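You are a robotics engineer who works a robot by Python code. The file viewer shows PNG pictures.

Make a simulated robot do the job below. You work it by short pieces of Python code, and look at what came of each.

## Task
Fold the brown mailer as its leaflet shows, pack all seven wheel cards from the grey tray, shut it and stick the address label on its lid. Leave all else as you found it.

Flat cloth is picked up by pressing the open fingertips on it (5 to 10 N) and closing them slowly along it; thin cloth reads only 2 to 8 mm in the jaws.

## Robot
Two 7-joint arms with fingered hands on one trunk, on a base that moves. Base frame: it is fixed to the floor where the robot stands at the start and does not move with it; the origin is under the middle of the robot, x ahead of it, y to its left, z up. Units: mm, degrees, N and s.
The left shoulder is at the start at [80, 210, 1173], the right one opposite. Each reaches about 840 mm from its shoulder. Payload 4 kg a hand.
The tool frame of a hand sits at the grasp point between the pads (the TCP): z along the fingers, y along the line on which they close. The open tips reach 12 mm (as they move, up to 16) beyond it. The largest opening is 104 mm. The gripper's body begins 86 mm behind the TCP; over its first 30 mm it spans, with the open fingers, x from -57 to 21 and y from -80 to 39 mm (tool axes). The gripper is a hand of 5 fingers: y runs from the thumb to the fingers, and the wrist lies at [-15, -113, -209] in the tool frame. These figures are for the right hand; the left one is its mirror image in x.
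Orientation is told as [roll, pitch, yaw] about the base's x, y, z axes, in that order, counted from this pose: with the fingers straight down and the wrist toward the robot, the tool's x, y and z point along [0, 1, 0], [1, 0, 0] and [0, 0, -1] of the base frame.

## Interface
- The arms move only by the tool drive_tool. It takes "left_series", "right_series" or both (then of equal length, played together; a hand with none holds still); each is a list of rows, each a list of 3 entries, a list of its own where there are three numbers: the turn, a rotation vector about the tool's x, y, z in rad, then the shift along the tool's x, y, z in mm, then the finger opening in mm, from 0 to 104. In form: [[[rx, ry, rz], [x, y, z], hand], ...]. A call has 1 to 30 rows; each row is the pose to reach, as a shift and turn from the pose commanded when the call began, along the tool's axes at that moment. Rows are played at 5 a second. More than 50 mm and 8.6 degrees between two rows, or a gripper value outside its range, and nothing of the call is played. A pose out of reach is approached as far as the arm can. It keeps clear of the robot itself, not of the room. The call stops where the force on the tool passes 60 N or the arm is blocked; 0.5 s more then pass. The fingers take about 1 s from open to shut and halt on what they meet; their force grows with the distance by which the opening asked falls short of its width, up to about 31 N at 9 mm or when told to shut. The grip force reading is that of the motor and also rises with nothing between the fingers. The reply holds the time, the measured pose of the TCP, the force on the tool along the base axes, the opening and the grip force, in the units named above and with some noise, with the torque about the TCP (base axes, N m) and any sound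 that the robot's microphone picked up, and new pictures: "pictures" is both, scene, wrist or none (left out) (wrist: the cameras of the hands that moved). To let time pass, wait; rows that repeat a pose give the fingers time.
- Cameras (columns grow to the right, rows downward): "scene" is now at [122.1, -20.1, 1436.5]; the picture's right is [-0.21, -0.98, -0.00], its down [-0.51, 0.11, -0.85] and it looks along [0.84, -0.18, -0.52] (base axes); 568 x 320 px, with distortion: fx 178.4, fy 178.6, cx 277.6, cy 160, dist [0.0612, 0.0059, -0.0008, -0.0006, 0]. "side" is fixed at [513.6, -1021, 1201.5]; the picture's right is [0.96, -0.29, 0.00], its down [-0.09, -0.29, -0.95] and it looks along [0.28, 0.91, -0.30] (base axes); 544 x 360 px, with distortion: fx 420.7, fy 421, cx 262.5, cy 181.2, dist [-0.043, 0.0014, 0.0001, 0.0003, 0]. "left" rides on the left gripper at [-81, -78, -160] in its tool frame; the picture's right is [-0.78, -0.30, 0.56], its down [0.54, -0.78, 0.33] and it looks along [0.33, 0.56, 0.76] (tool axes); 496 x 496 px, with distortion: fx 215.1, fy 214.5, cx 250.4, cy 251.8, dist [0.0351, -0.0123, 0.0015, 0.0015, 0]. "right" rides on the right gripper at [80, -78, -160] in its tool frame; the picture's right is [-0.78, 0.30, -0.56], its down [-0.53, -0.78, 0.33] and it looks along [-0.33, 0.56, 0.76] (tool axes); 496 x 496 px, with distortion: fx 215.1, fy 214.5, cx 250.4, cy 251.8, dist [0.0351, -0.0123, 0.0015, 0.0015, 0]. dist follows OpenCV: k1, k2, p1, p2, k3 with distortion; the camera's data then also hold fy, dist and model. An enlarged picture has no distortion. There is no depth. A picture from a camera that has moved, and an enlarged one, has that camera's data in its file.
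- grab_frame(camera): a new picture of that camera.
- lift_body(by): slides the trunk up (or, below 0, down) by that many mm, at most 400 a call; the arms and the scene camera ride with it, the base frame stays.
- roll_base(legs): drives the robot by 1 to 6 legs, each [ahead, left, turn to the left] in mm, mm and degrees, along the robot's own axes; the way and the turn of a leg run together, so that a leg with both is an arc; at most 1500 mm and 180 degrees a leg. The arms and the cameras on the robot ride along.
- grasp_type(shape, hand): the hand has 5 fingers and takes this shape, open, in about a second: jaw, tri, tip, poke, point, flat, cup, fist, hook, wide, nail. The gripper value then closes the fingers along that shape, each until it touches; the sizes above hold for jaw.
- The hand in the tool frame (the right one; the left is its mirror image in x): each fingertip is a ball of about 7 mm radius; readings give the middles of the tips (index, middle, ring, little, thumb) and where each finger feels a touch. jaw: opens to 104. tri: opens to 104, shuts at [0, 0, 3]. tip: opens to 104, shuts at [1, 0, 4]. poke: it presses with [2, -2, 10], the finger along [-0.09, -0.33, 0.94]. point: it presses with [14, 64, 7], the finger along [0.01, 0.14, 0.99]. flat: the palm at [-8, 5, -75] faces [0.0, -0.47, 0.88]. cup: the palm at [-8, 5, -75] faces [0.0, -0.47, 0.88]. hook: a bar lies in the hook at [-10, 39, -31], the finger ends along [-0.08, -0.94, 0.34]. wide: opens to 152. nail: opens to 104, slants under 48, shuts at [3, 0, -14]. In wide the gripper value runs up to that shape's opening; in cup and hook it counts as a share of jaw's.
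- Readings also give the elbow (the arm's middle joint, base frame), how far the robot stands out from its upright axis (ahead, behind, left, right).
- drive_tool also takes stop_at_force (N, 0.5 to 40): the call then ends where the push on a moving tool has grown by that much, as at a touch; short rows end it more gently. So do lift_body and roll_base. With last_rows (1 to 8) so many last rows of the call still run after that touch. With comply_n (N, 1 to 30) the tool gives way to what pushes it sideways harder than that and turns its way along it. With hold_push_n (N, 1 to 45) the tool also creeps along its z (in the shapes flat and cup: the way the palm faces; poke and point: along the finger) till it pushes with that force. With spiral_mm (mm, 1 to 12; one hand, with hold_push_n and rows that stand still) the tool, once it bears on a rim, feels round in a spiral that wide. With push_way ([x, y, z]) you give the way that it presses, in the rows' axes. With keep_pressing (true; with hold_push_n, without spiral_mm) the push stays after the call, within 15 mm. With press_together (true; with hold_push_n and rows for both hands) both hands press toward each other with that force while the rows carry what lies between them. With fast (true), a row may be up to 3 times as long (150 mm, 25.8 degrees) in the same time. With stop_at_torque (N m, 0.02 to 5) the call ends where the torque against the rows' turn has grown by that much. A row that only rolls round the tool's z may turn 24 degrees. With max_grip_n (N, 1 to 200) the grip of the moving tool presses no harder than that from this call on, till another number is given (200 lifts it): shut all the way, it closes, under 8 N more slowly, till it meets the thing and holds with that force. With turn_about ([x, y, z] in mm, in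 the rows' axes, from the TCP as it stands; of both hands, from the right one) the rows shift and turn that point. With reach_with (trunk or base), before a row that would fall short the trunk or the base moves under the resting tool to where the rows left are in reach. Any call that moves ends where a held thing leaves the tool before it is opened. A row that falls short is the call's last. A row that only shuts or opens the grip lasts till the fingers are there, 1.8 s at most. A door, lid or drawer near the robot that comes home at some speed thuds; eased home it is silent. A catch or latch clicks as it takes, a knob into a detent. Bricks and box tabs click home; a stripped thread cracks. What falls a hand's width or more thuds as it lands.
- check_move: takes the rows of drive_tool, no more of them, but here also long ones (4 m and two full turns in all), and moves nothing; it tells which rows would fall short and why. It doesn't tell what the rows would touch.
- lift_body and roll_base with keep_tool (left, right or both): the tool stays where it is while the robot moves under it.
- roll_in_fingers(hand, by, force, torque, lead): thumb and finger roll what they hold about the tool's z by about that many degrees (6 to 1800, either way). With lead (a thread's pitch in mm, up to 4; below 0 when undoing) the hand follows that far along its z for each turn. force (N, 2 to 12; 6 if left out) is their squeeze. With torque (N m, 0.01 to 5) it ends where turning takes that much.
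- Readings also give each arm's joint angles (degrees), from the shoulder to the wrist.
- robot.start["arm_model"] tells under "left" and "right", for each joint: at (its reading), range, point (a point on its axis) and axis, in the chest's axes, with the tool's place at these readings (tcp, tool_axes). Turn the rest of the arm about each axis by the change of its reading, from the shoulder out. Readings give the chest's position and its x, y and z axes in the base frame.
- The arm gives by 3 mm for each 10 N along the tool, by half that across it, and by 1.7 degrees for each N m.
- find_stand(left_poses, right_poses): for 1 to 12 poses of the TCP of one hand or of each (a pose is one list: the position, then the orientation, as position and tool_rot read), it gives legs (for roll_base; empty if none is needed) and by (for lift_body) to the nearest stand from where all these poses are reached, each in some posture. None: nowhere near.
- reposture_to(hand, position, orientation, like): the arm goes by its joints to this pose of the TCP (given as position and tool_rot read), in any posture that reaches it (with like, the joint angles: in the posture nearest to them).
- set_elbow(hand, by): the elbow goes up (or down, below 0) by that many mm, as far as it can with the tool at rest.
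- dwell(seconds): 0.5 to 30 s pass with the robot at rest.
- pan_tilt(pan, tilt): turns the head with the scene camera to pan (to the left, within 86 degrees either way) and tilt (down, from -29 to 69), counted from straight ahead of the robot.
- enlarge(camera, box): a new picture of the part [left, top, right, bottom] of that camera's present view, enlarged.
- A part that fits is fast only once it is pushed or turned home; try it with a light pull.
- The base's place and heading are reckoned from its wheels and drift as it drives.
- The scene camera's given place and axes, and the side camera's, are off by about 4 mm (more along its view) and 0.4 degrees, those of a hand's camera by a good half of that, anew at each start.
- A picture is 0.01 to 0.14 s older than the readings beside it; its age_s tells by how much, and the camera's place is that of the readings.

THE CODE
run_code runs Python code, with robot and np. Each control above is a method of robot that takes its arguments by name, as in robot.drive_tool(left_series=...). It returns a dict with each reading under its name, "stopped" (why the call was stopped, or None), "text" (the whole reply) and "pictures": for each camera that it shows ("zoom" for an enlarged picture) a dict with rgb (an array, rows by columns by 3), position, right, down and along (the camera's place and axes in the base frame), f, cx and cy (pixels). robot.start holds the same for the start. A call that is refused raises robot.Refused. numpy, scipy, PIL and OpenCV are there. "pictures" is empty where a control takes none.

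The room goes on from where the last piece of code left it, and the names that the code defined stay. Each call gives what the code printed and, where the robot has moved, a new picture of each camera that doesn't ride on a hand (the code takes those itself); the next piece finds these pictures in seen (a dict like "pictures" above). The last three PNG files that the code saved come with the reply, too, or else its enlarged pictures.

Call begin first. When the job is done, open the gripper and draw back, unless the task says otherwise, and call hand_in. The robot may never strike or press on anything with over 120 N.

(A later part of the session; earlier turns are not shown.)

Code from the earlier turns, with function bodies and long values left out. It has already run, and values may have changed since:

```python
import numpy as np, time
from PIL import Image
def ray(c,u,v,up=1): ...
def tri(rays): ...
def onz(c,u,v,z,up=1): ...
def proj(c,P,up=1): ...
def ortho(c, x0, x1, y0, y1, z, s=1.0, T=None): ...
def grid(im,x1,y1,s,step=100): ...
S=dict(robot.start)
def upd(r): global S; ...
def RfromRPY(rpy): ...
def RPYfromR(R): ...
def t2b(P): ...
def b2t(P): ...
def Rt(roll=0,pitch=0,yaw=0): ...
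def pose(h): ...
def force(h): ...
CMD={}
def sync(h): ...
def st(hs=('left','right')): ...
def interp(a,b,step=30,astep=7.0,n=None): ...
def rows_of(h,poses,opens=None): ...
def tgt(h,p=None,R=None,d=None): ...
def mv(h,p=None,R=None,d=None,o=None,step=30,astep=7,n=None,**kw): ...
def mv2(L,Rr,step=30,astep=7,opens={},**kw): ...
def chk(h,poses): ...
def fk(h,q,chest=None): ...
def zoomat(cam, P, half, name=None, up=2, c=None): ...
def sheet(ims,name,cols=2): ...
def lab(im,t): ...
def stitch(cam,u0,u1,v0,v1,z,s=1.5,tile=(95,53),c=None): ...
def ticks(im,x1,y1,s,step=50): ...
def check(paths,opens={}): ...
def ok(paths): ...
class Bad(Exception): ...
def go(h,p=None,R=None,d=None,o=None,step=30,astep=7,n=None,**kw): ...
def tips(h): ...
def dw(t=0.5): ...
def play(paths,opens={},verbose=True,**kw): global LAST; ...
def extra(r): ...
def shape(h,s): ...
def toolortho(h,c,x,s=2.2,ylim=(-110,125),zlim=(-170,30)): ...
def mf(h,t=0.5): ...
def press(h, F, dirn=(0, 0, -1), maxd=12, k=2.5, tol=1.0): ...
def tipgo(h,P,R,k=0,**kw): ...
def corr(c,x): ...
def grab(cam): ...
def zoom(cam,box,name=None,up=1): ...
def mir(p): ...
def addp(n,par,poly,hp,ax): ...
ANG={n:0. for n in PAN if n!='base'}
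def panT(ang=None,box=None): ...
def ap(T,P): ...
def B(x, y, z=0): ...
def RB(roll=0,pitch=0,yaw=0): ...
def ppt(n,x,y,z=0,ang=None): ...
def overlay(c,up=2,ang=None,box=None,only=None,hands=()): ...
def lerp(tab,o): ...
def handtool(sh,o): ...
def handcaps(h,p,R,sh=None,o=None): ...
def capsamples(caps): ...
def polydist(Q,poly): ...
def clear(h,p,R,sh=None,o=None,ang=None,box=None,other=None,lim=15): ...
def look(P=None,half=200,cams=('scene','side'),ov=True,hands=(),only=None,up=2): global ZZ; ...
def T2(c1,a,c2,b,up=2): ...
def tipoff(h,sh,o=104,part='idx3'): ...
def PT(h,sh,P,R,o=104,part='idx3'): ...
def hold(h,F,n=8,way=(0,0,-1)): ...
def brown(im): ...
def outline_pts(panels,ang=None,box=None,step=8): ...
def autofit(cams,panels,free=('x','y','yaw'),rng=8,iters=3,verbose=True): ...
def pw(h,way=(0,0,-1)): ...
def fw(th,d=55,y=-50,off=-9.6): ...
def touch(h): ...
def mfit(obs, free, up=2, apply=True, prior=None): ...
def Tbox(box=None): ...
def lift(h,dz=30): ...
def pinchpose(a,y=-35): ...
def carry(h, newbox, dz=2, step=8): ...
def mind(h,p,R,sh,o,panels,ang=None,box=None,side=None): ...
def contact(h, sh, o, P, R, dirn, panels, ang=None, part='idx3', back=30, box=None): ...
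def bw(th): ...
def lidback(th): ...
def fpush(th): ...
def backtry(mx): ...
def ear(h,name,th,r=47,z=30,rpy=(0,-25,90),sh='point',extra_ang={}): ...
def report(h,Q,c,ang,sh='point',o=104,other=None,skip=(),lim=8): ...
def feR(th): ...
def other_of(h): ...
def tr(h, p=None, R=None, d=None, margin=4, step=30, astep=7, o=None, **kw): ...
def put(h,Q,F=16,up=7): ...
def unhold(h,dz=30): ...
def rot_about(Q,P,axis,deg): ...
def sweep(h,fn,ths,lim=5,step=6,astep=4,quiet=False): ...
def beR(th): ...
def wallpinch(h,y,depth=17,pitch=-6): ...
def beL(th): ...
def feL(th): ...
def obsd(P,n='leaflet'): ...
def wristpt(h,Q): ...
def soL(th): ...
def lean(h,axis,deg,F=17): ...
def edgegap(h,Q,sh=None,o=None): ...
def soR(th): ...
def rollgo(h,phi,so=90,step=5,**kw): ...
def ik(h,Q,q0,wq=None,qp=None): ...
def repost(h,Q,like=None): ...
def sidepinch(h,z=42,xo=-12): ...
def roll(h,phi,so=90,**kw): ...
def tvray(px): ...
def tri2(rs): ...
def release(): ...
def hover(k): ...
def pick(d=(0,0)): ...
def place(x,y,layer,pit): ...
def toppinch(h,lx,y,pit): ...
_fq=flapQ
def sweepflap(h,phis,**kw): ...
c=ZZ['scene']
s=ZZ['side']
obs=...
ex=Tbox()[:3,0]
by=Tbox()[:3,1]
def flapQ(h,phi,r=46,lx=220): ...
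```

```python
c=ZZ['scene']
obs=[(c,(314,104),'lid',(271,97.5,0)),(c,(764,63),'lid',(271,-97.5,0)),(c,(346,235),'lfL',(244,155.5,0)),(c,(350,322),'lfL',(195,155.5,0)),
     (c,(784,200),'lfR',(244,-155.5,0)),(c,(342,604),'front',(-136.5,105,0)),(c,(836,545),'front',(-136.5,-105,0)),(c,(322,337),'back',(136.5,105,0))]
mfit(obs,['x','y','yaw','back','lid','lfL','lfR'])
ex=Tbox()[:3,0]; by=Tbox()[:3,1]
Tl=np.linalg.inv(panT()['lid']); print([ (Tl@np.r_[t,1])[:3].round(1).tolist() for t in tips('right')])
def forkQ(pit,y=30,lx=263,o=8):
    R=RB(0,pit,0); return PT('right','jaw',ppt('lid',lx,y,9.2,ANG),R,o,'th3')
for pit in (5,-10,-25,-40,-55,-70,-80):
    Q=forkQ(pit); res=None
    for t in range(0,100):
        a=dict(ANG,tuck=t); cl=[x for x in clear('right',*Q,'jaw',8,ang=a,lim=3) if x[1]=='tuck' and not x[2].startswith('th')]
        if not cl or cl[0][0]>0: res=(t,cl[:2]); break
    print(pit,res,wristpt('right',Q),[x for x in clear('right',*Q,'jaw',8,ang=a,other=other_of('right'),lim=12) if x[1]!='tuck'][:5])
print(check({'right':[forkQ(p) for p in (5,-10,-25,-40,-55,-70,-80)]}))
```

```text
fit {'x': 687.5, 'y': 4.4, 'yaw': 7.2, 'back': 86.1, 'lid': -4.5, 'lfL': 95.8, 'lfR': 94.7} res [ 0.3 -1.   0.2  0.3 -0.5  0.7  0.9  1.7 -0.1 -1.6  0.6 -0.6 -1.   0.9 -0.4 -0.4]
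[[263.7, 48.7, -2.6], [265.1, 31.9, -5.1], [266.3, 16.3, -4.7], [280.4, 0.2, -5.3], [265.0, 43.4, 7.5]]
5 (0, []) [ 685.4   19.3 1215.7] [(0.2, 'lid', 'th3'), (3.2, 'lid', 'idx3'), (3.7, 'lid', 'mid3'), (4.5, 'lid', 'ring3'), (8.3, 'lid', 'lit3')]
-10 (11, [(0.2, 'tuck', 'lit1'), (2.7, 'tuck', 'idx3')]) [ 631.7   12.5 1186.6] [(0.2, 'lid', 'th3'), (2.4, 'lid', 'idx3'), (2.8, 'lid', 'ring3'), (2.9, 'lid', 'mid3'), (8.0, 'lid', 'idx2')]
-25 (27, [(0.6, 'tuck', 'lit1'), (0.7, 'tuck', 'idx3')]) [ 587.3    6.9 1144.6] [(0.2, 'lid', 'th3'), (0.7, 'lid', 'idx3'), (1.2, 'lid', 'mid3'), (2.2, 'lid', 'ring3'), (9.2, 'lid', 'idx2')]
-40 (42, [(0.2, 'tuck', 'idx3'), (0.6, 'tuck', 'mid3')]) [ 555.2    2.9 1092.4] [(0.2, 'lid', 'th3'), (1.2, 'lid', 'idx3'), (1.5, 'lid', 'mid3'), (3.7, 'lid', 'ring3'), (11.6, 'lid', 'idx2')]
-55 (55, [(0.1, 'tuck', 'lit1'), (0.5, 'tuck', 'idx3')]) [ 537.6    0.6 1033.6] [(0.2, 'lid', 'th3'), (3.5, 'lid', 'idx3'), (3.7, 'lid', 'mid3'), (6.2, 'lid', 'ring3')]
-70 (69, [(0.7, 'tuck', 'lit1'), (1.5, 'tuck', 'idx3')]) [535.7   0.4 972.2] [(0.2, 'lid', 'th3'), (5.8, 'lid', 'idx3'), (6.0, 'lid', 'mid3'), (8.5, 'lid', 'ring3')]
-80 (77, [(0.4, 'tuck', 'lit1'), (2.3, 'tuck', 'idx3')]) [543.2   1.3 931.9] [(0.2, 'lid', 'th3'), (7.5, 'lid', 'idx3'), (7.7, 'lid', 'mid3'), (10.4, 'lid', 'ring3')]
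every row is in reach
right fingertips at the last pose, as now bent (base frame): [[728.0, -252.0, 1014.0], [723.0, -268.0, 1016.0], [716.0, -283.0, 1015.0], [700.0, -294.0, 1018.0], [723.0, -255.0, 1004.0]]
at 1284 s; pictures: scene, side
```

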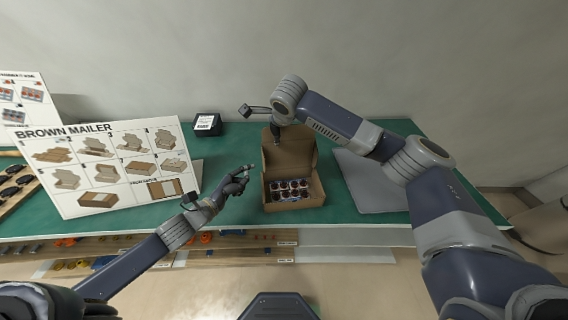

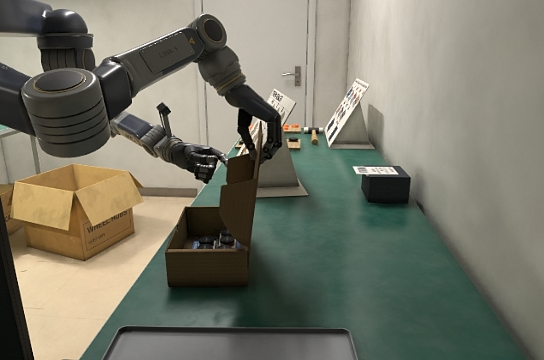

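```python
tr('left',d=[-20,90,0])
tr('left',p=[590,290,960],R=Rt(0,-15,-45))
play({'right':[CMD['right']]*5},{'right':[4,8,12,14,14]}); print(force('right'),touch('right'),S['right_gripper_width'])
Q=forkQ(5,y=36,o=14); go('right',*Q,step=3)
def forkgo(pits,o=11,y=36,lx=263):
    for p in pits:
        go('right',*forkQ(p,y=y,lx=lx,o=o),step=4,astep=3,o=o); print(p,force('right'),touch('right'),S['right_gripper_width'])
        if np.linalg.norm(force('right'))>7: raise Bad('force')
forkgo((-5,-15,-28,-40))
ANG['tuck']=35
look(B(30,0,140),230,cams=('scene','side'),ov=True,only=['lid','tuck','front','lfR'])
```

```text
[-0.5 -0.1  0. ] [] 13.1
-5 [-0.1 -0.  -0.2] [] 9.9
-15 [ 0.3 -0.9  0.2] ['lit'] 9.9
-28 [-0.8 -0.9  1.1] ['idx', 'lit', 'thumb'] 11.5
-40 [-1.3 -0.5 -0.3] ['idx', 'lit', 'thumb'] 9.6
at 1297 s; pictures: scene, side, a.png, b.png
```

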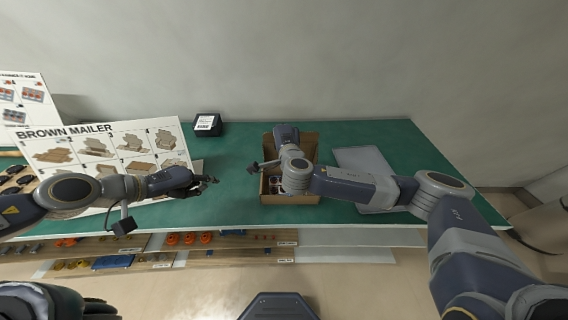

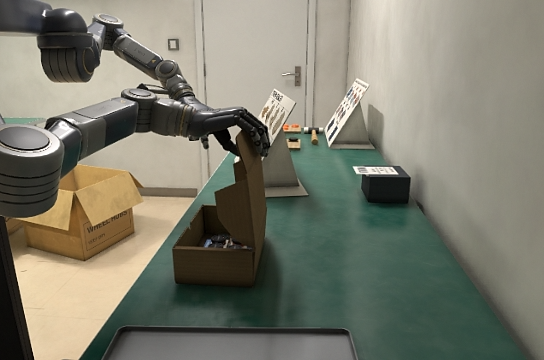

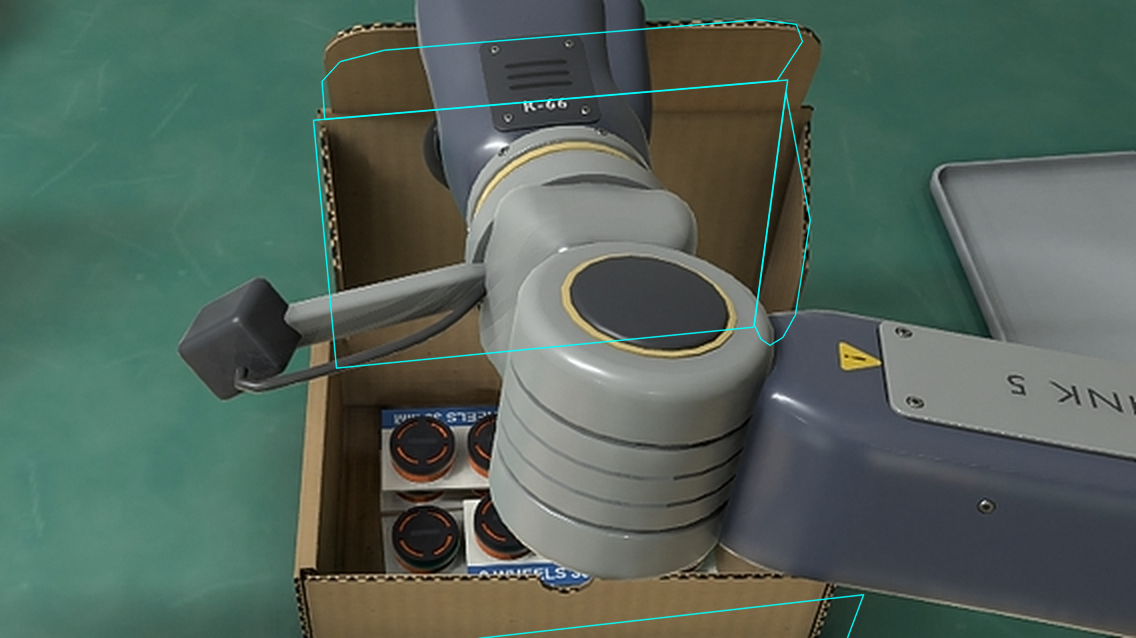

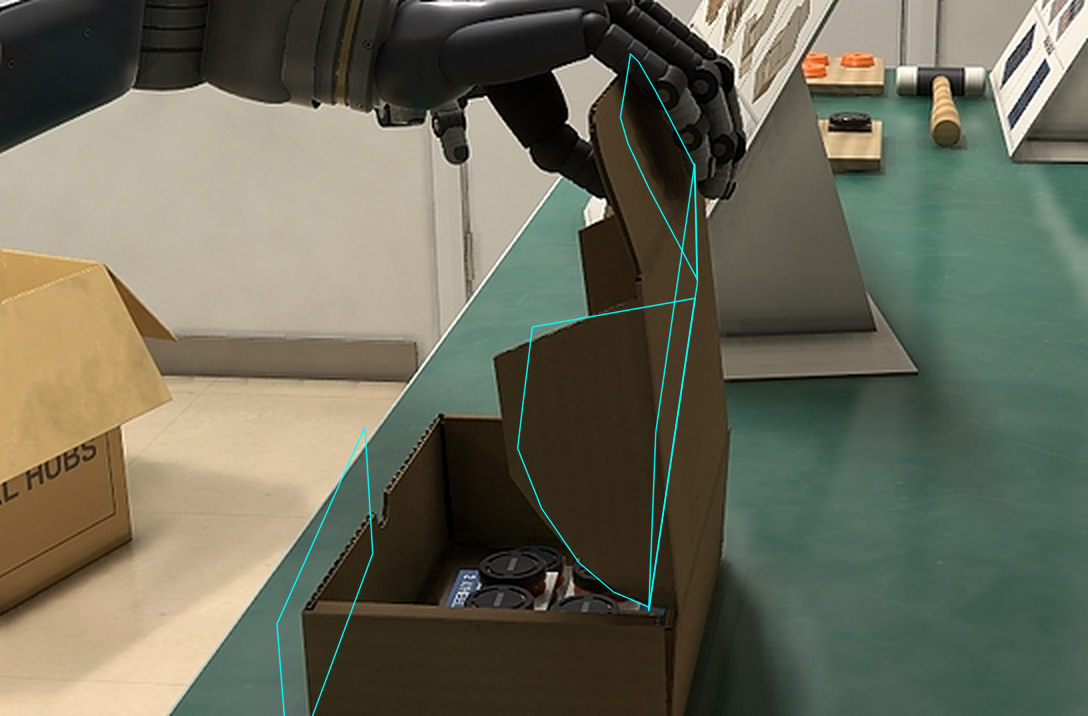

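```python
c=ZZ['scene']; s=ZZ['side']
obs=[(c,(320,110),'lid',(271,97.5,0)),(c,(809,107),'lid',(271,-97.5,0)),(c,(308,578),'front',(-136.5,105,0)),(c,(826,582),'front',(-136.5,-105,0)),
     (c,(375,26),'tuck',(334,69,0)),(c,(778,22),'tuck',(334,-69,0)),
     (s,(494,358),'lfR',(244,-155.5,0)),(s,(510,474),'lfR',(195,-155.5,0)),(s,(302,612),'soR',(-70.5,-177,-1.5)),(s,(668,627),'soR',(70.5,-177,-1.5)),(s,(640,281),'lid',(271,-97.5,0)),(s,(592,140),'tuck',(310,-92,0)),(s,(441,416),'soL',(-70.5,177,0))]
mfit(obs,['x','y','yaw','back','lid','tuck'])
ex=Tbox()[:3,0]; by=Tbox()[:3,1]
Tl=np.linalg.inv(panT()['lid']); print([ (Tl@np.r_[t,1])[:3].round(1).tolist() for t in tips('right')])
Image.fromarray(overlay(s,2,only=['lid','tuck','front','lfR','lfL','back'],hands=('right',))).save('b.png')
```

```text
fit {'x': 709.6, 'y': 11.3, 'yaw': 0.3, 'back': 88.4, 'lid': 5.8, 'tuck': 13.5} res [-0.   1.6  0.7  2.1 -0.9 -0.4 -0.8 -2.9  3.7 -0.  -3.6  0.9 -0.7 -1.7 -1.4  0.   0.6 -1.7 -1.7 -1.1 -0.9  0.5  5.  14.3 -1.1 -1.9]
[[276.8, 45.2, -15.0], [277.8, 29.6, -16.0], [279.9, 11.8, -16.0], [290.9, -4.2, -13.0], [262.3, 37.0, 7.1]]
at 1297 s; pictures: b.png
```

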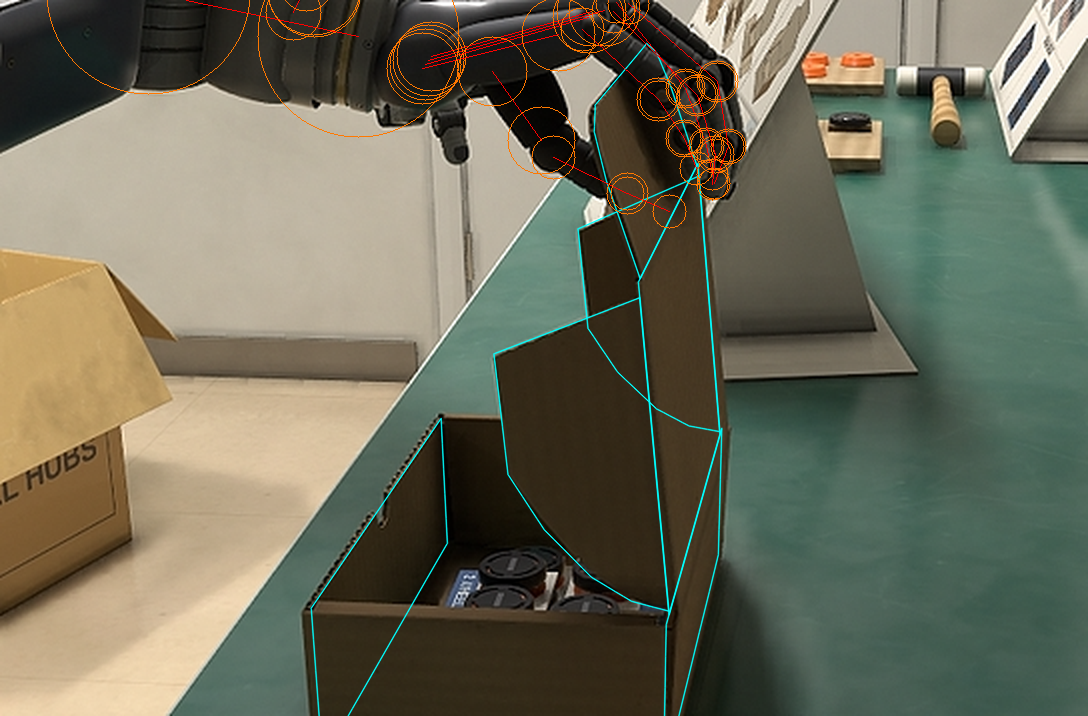

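```python
h='right'
PTH=CMD[h][0]+CMD[h][1]@tipoff(h,'jaw',11,'th3'); axy=CMD[h][1][:,0].copy(); Q0=CMD[h]
print(PTH,axy)
def forkmore(d,dz=0):
    Q=rot_about(Q0,PTH,axy,-d); Q=(Q[0]+[0,0,dz],Q[1])
    go(h,*Q,step=4,astep=3); print(d,force(h),touch(h),S['right_gripper_width'],wristpt(h,Q))
    if np.linalg.norm(force(h))>8: raise Bad('force')
print(wristpt(h,rot_about(Q0,PTH,axy,-30)))
for d in (10,20,30): forkmore(d,-d*0.06)
look(B(30,0,140),230,cams=('scene','side'),ov=True,only=['lid','tuck','front','lfR'])
```

```text
[765.2  50.1 995.5] [-0.1  1.  -0. ]
[535.3   6.  973.8]
10 [-0.5 -0.9  0.3] ['idx', 'lit', 'thumb'] 11.6 [ 541.9    6.9 1054.4]
20 [-0.3 -0.6 -0.6] ['idx', 'lit', 'thumb'] 10.2 [ 535.1    6.  1013.5]
30 [-0.9 -0.9  0.6] ['idx', 'lit', 'thumb'] 10.4 [535.3   6.  972. ]
at 1301 s; pictures: scene, side, a.png, b.png
```

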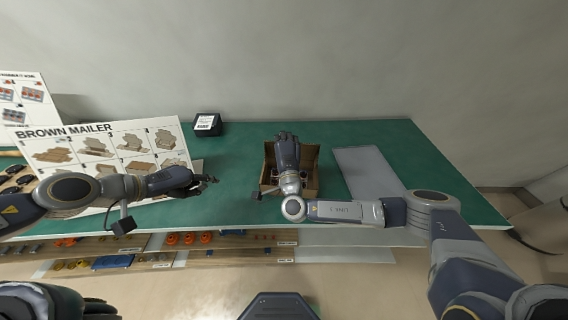

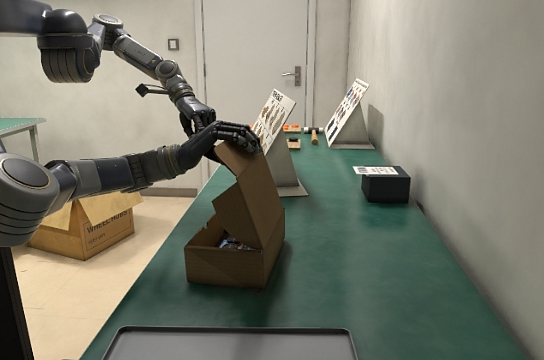

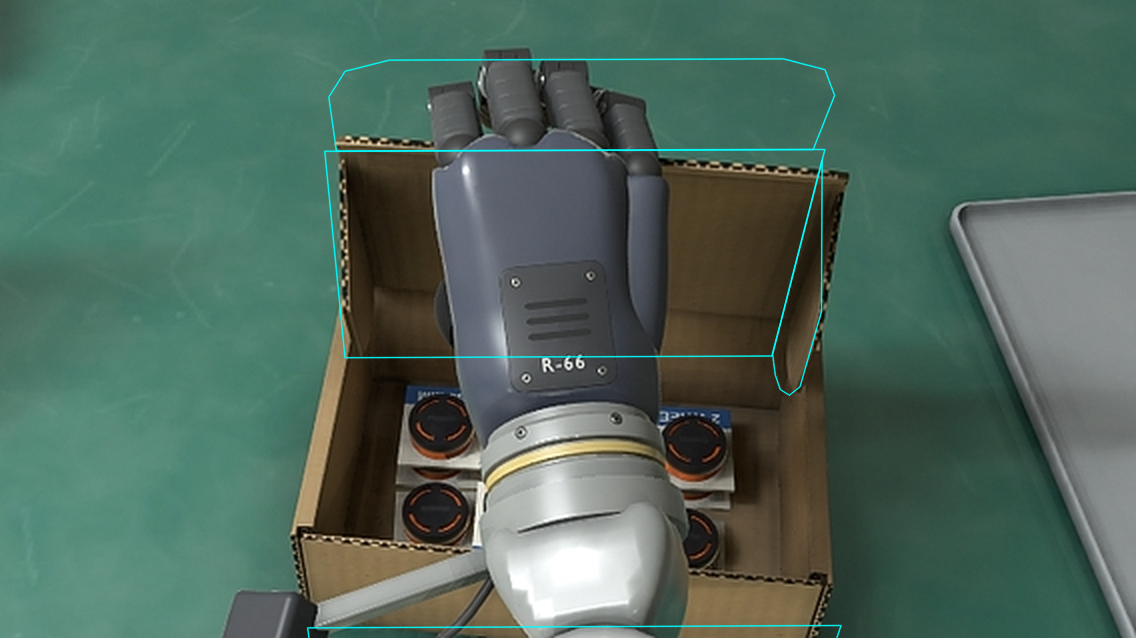

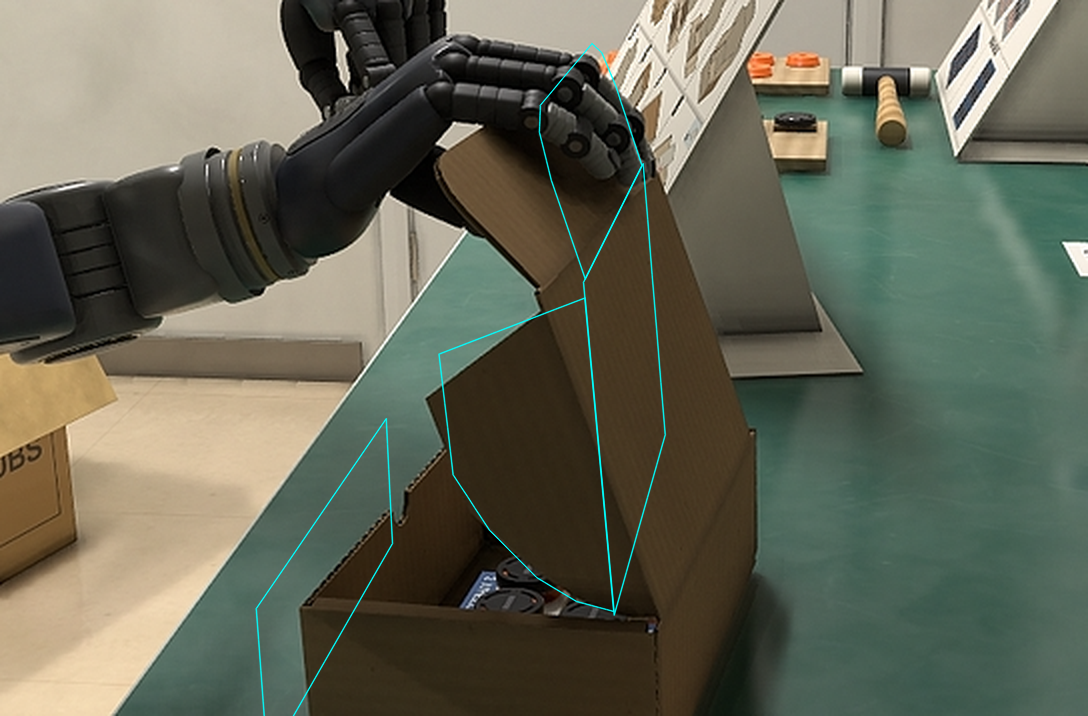

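```python
Q=rot_about(Q0,PTH,axy,-5)
path=interp(CMD[h],Q,4,3); n=len(path)
play({h:path},{h:list(np.linspace(11,40,n))}); print(force(h),touch(h))
play({h:[CMD[h]]*6},{h:[50,60,70,80,90,90]}); print(force(h),touch(h))
for i in range(3):
    go(h,d=CMD[h][1]@np.array([0,2,-32.]),step=8); print(force(h),touch(h))
st()
look(B(50,0,140),240,cams=('scene','side'),ov=False)
```

```text
[ 1.1 -0.3  0.7] ['idx']
[ 0.2 -0.3  1.7] ['idx']
[ 0.3  0.4 -0.6] ['idx']
[-0.2  0.3  1. ] []
[-0.  -0.2 -0.2] []
L p [590.9 287.8 959.1] rpy [  0.2 -15.2 -45. ] F [ 0.3 -0.3 -0.9] w 0.1 gf 0.0 point q [  93  104 -110  121  -42   22  124] elb [ 240.  550. 1254.]
R p [ 708.3   42.8 1078.2] rpy [  0.3 -45.2   6.9] F [-0.  -0.2 -0.2] w 89.6 gf 0.2 jaw q [ 23  70 -87 121  -8 -90  77] elb [ 526. -288. 1073.]
at 1311 s; pictures: scene, side, a.png, b.png
```

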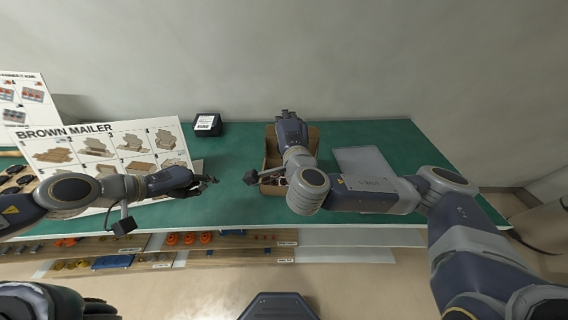

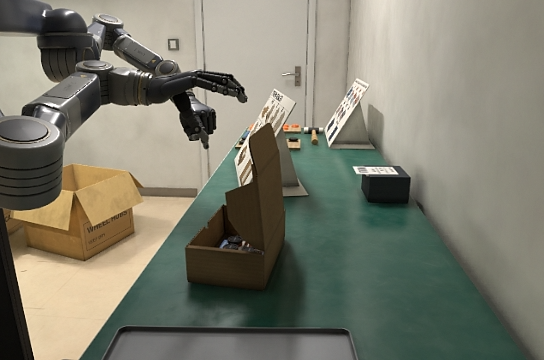

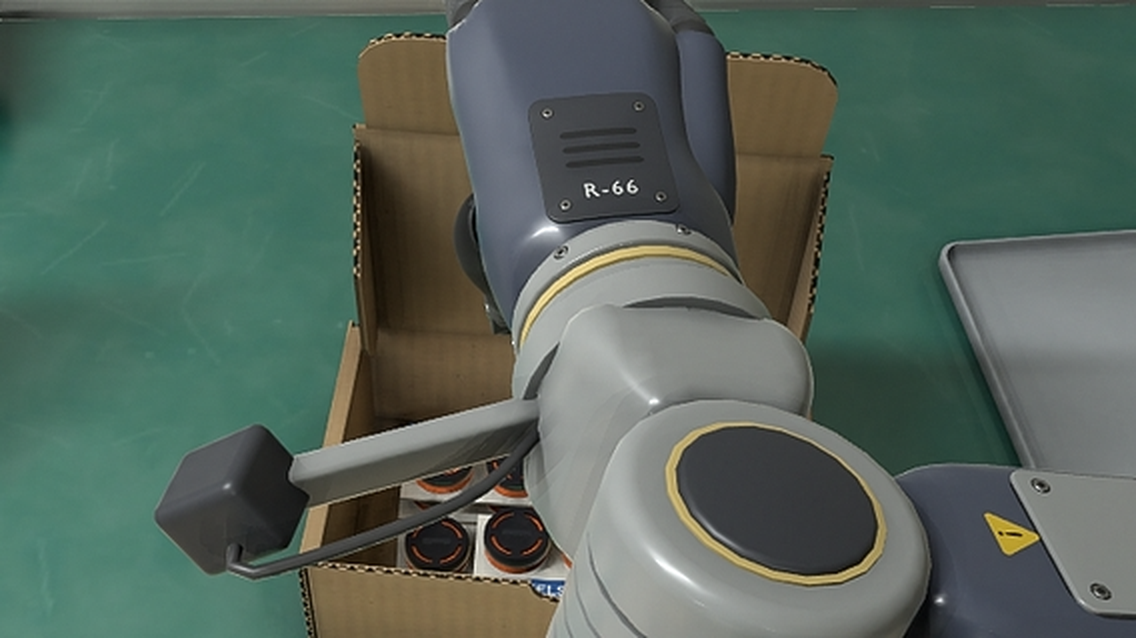

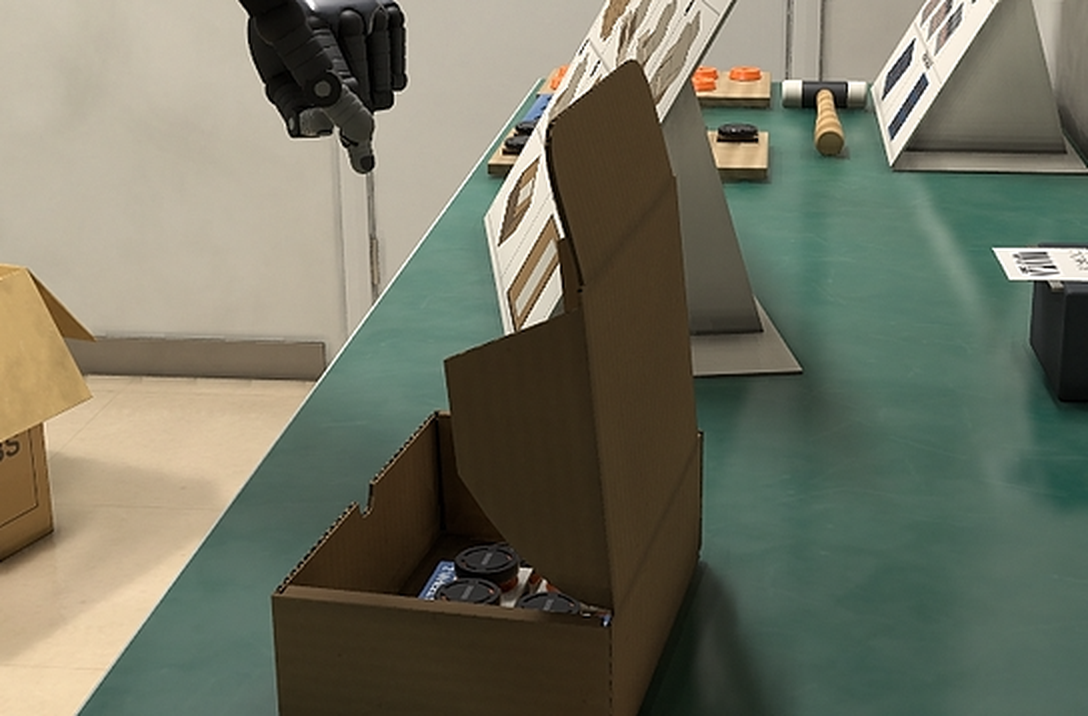

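```python
c=ZZ['scene']; s=ZZ['side']
obs=[(c,(356,126),'lid',(271,97.5,0)),(c,(831,158),'lid',(271,-97.5,0)),(c,(311,565),'front',(-136.5,105,0)),
     (c,(403,35),'tuck',(334,69,0)),(c,(795,58),'tuck',(334,-69,0)),
     (s,(446,360),'lfR',(244,-155.5,0)),(s,(459,476),'lfR',(195,-155.5,0)),(s,(273,596),'soR',(-70.5,-177,-1.5)),(s,(611,626),'soR',(70.5,-177,-1.5)),(s,(581,289),'lid',(271,-97.5,0)),(s,(632,61),'tuck',(334,69,0)),(s,(436,413),'soL',(-70.5,177,0)),(s,(701,433),'back',(136.5,105,0))]
mfit(obs,['x','y','yaw','back','lid','tuck'])
ex=Tbox()[:3,0]; by=Tbox()[:3,1]
Image.fromarray(overlay(s,2,only=['lid','tuck','front','lfR','lfL','back'])).save('b.png')
def edgeQ(tau,lam,over=20,y=10,pit=-35,dz=0):
    a=dict(ANG,tuck=tau,lid=lam+90-ANG['back']); E=ppt('tuck',334,y,0,a)
    R=RB(0,pit,0)
    return contact('right','flat',104,E+over*ex+[0,0,7+dz],R,np.array([0,0,-1.]),['tuck'],ang=a,part='mid3',back=60),a
for t,l in ((ANG['tuck'],ANG['lid']+ANG['back']-90),(20,1),(35,-1),(60,-1),(80,0),(95,1),(105,2)):
    (q,info),a=edgeQ(t,l); print(round(t),round(l),q[0],info,wristpt('right',q),[x for x in clear('right',*q,'flat',104,ang=a,other=other_of('right'),lim=10) if x[1]!='tuck' or x[2].startswith('th')])
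print(check({'right':[edgeQ(t,0)[0][0] for t in (8,35,60,80,105)]}))
```

```text
fit {'x': 743.1, 'y': 9.4, 'yaw': -6.0, 'back': 89.3, 'lid': 6.1, 'tuck': 9.2} res [ 0.   0.4  0.2  0.6 -0.4 -1.5  4.9 -0.4 -3.9 -0.2  0.3 -0.   1.  -0.1  0.4 -1.9 -0.3 -0.5  0.1  1.8 -1.2 -0.4 -1.  -1.9 -1.   1. ]
9 5 [730.8  31.1 996.7] ('tuck', 'ring3', array([340., -12.,  -5.])) [ 518.    38.3 1103.1] []
20 1 [734.4  30.7 995.3] ('tuck', 'ring3', array([340., -12.,  -6.])) [ 521.6   37.9 1101.7] []
35 -1 [726.5  31.5 989. ] ('tuck', 'ring3', array([339., -12.,  -7.])) [ 513.7   38.8 1095.4] []
60 -1 [707.8  33.5 969.4] ('tuck', 'ring3', array([335., -12.,  -8.])) [ 495.    40.7 1075.8] []
80 0 [697.5  34.6 948.2] ('tuck', 'ring3', array([332., -12.,  -9.])) [ 484.7   41.8 1054.6] []
95 1 [694.6  34.9 933.3] ('tuck', 'ring3', array([322., -12.,  -9.])) [ 481.7   42.1 1039.7] []
105 2 [694.6  34.9 924.4] ('tuck', 'mid3', array([310.,  10.,  -9.])) [ 481.8   42.1 1030.8] []
every row is in reach
right fingertips at the last pose, as now bent (base frame): [[700.0, -256.0, 952.0], [692.0, -271.0, 952.0], [682.0, -284.0, 955.0], [666.0, -293.0, 968.0], [621.0, -219.0, 892.0]]
at 1311 s; pictures: scene, side, b.png
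```

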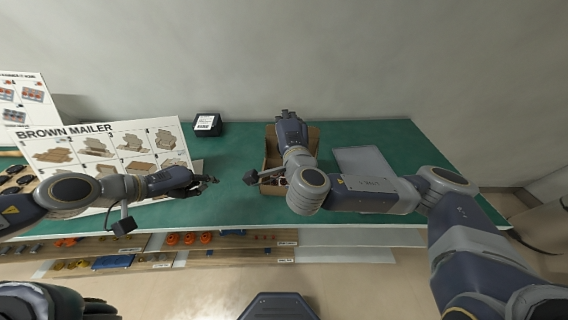

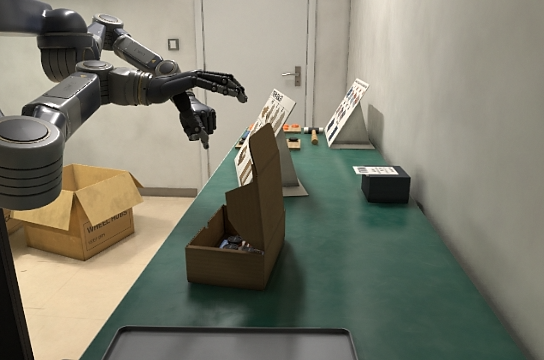

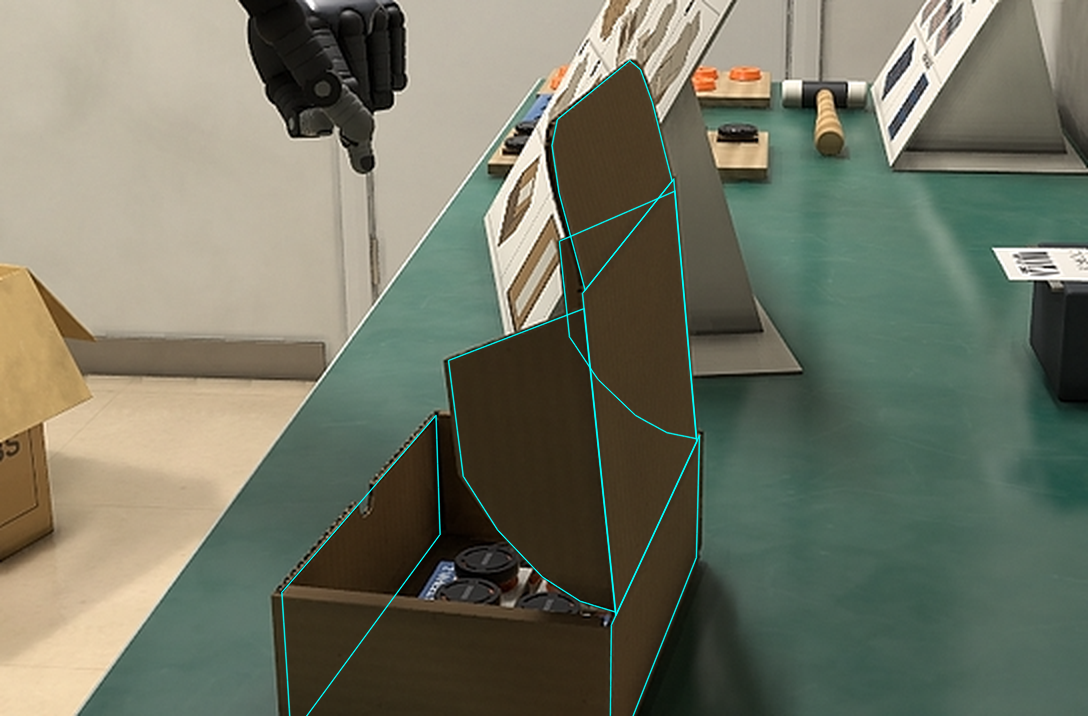

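```python
h='right'
shape(h,'flat')
(q,info),a=edgeQ(ANG['tuck'],ANG['lid']+ANG['back']-90,over=24)
tr(h,p=q[0]+[0,0,45],R=q[1]); tr(h,p=q[0]+[0,0,10],step=10,margin=2)
r=go(h,p=q[0]-[0,0,8],step=2,stop_at_force=2); print(pose(h)[0]-q[0],force(h),touch(h))
E0=CMD[h][0].copy()
for d,f in ((3,0),(6,0),(9,1),(12,2),(16,5)):
    go(h,p=E0-[0,0,d]-f*ex,step=1.5); print(d,force(h),touch(h))
    if np.linalg.norm(force(h))>18: break
look(B(50,0,150),230,cams=('side',),ov=True,only=['lid','tuck','front','lfR'])
```

```text
stopped in row 8 (right hand) : the force on the tool changed by as much as was asked; the commanded p
[-0.1 -1.4  0.4] [-0.5 -0.1 -0.7] []
3 [ 0.2  0.4 -0.3] []
6 [-0.9 -0.   3.1] ['idx', 'ring']
9 [-0.3 -0.   2.9] ['idx', 'ring']
12 [-1.2  0.2  6. ] ['idx', 'mid', 'ring']
16 [-2.2 -0.6 10.3] ['idx', 'mid', 'ring']
at 1322 s; pictures: scene, side, a.png
```

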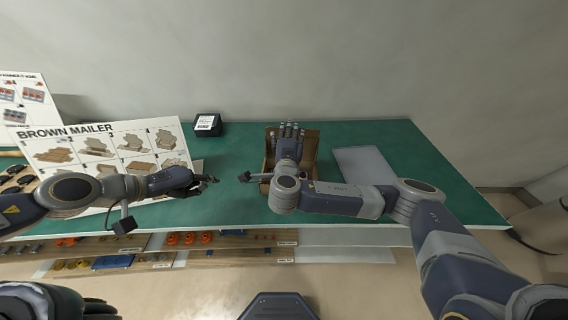

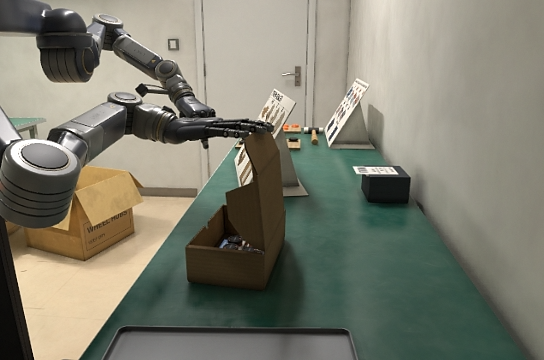

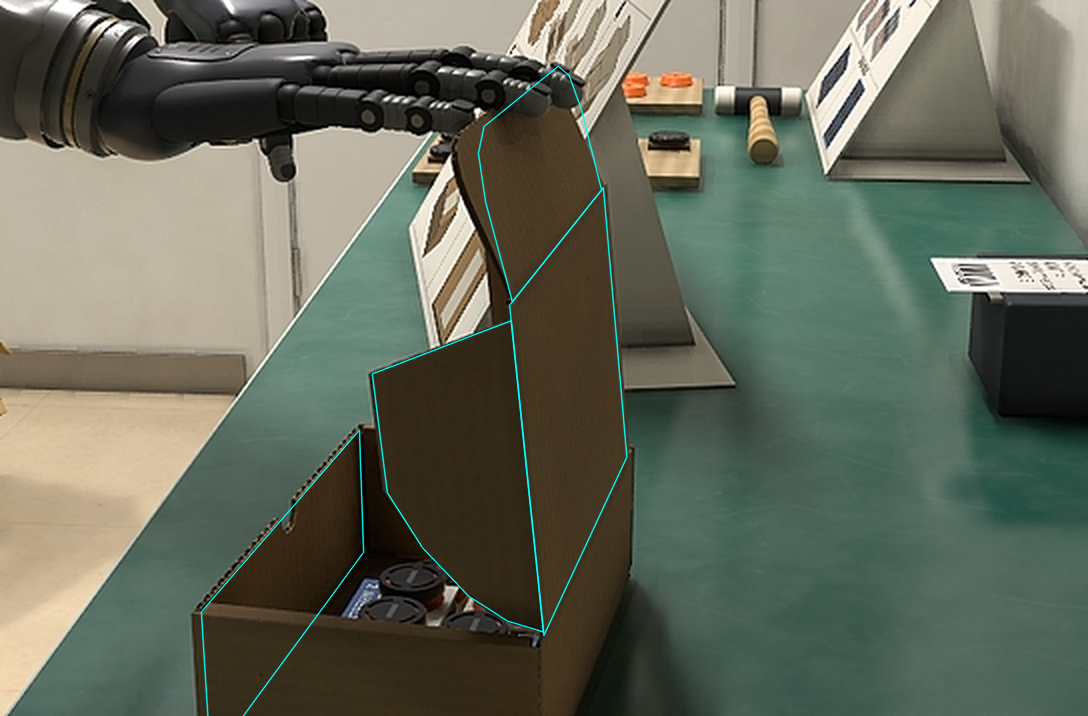

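```python
for d,f in ((20,9),(24,14),(30,21),(38,28),(48,34),(56,37)):
    go(h,p=E0-[0,0,d]-f*ex,step=2.5); print(d,force(h),touch(h))
    if np.linalg.norm(force(h))>18: break
ANG['tuck']=72
look(B(50,0,150),230,cams=('side','right'),ov=True,only=['lid','tuck','front','lfR'])
```

```text
20 [-1.5 -0.3 10.1] ['idx', 'mid', 'ring']
24 [-2.6  0.4  8.1] ['idx', 'ring']
30 [-2.2 -0.2  5.5] ['idx', 'ring']
38 [-1.3 -0.3  4.7] ['idx', 'ring']
48 [-1.2 -0.5  3.1] ['mid', 'ring']
56 [-1.6  0.9  3.9] ['idx']
at 1330 s; pictures: scene, side, a.png, b.png
```

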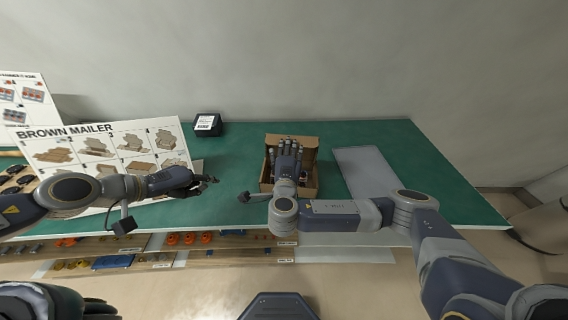

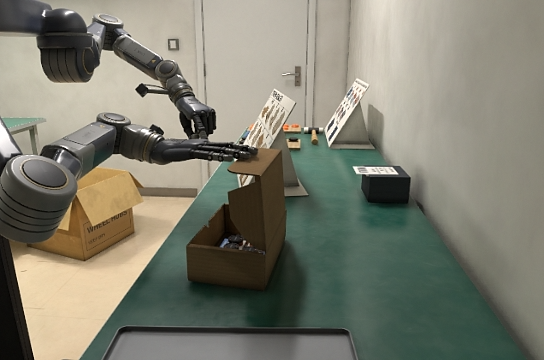

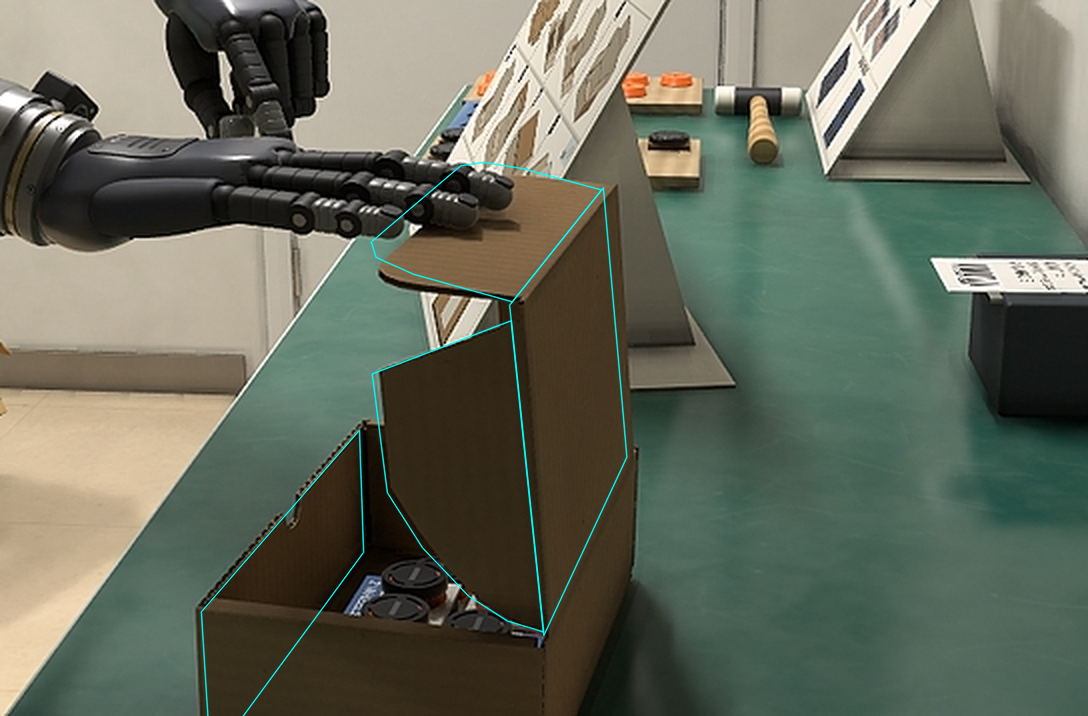

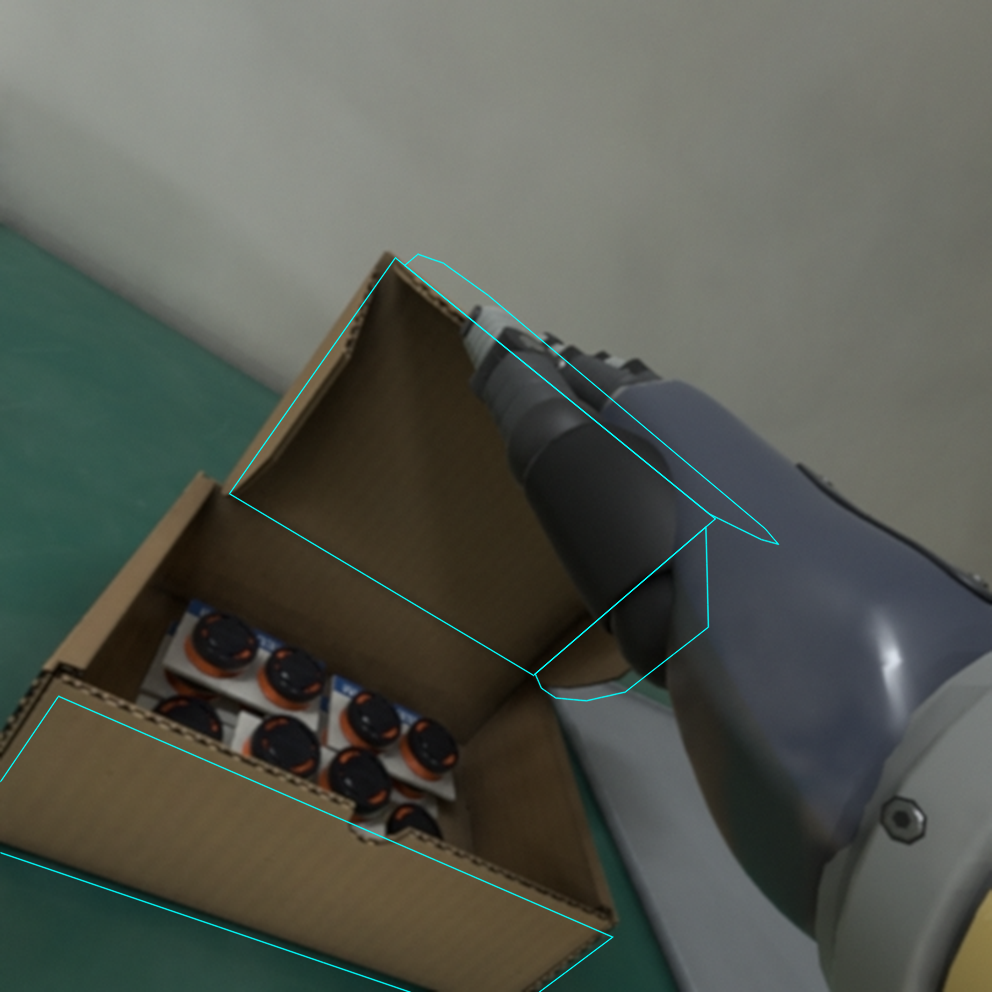

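```python
for d,f in ((62,39),(68,40),(74,40)):
    go(h,p=E0-[0,0,d]-f*ex,step=2.5); print(d,force(h),touch(h))
    if np.linalg.norm(force(h))>12: break
ANG.update(tuck=100,lid=5)
look(B(50,0,150),230,cams=('side',),ov=True,only=['lid','tuck','front','lfR'])
```

```text
62 [-0.7  0.5  2.7] ['mid', 'ring', 'lit']
68 [-2.   0.6  4.9] ['idx', 'mid', 'ring']
74 [-1.5  0.5  4.2] ['idx', 'mid']
at 1333 s; pictures: scene, side, a.png
```

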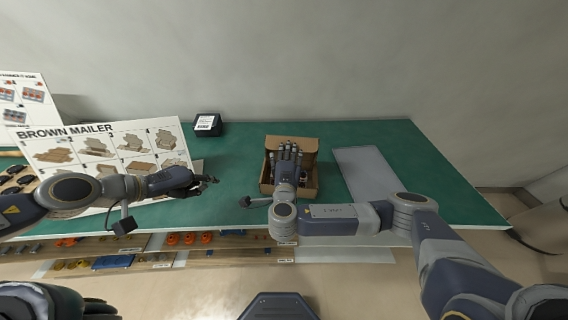

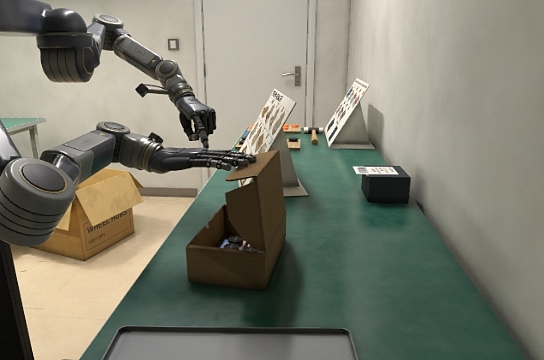

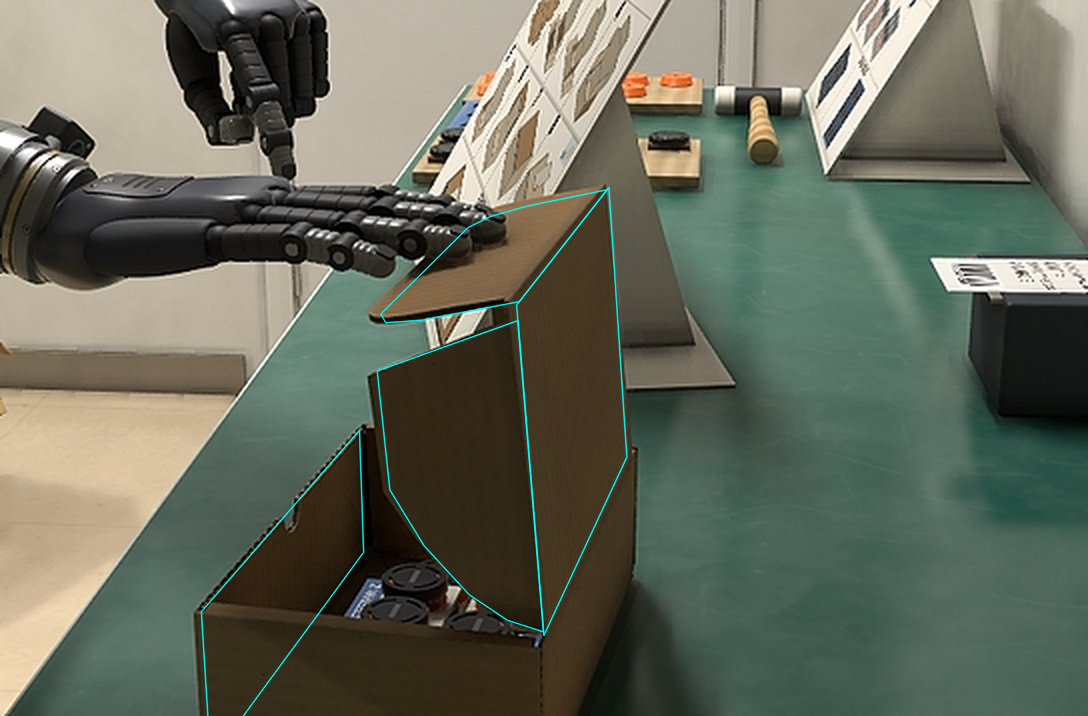

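```python
for d,f in ((60,40),(45,36),(25,36)): go(h,p=E0-[0,0,d]-f*ex,step=5)
print(force(h),touch(h))
go(h,d=[0,0,30]); ANG['tuck']=67
tr(h,p=[640,-150,1010],R=Rt(0,-25,25))
r=upd(robot.set_elbow(hand='left',by=-300)); extra(r); sync('left')
st()
print([ (j['range']) for j in robot.start['arm_model']['left']['joints']] if 'joints' in robot.start['arm_model']['left'] else robot.start['arm_model']['left'])
look(B(30,0,120),240,cams=('scene','side'),ov=True,only=['lid','tuck','front','lfR','lfL'])
```

```text
[ 0.8  0.5 -0.4] []
L p [591.1 288.1 960.3] rpy [  0.1 -15.2 -44.8] F [ 0.7 -0.3 -0.3] w 0.1 gf 0.0 point q [ 94  43 -72 121 -99  80 148] elb [243. 461. 958.]
R p [ 638.6 -149.3 1010. ] rpy [  0.2 -24.9  25.1] F [-0.  -1.  -0.6] w 95.8 gf 0.1 flat q [  88   93 -100  131   47  -25   44] elb [ 267. -461. 1196.]
{'at': [-18.46, 33.34, -6.63, 107.79, -11.68, -106.48, 18.31], 'range': [[-107.0, 107.0], [-66.0, 124.0], [-147.0, 147.0], [2.0, 147.0], [-164.0, 164.0], [-115.0, 115.0], [-172.0, 172.0]], 'point': [[77.4, 211.0, 70.1], [77.5, 210.9, 0.1], [124.6, 195.2, -75.0], [219.4, 165.9, -261.1], [258.1, 142.7, -174.0], [371.1, 81.3, -15.7], [413.4, 81.3, -71.4]], 'axis': [[-0.0021, 0.0008, 1.0], [-0.3166, -0.9485, 0.0001], [-0.5231, 0.1747, 0.8342], [-0.4058, -0.9117, -0.0636], [-0.5539, 0.3007, -0.7764], [-0.2503, -0.9495, -0.1891], [-0.6043, 0.0006, 0.7967]], 'slides': [False, False, False, False, False, False, False], 'tcp': [485.2, 66.2, -224.5], 'tool_axes': [[0.0, 1.0, -0.0007], [1.0, 0.0, 0.0032], [0.0032, -0.0007, -1.0]]}
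at 1342 s; pictures: scene, side, a.png, b.png
```

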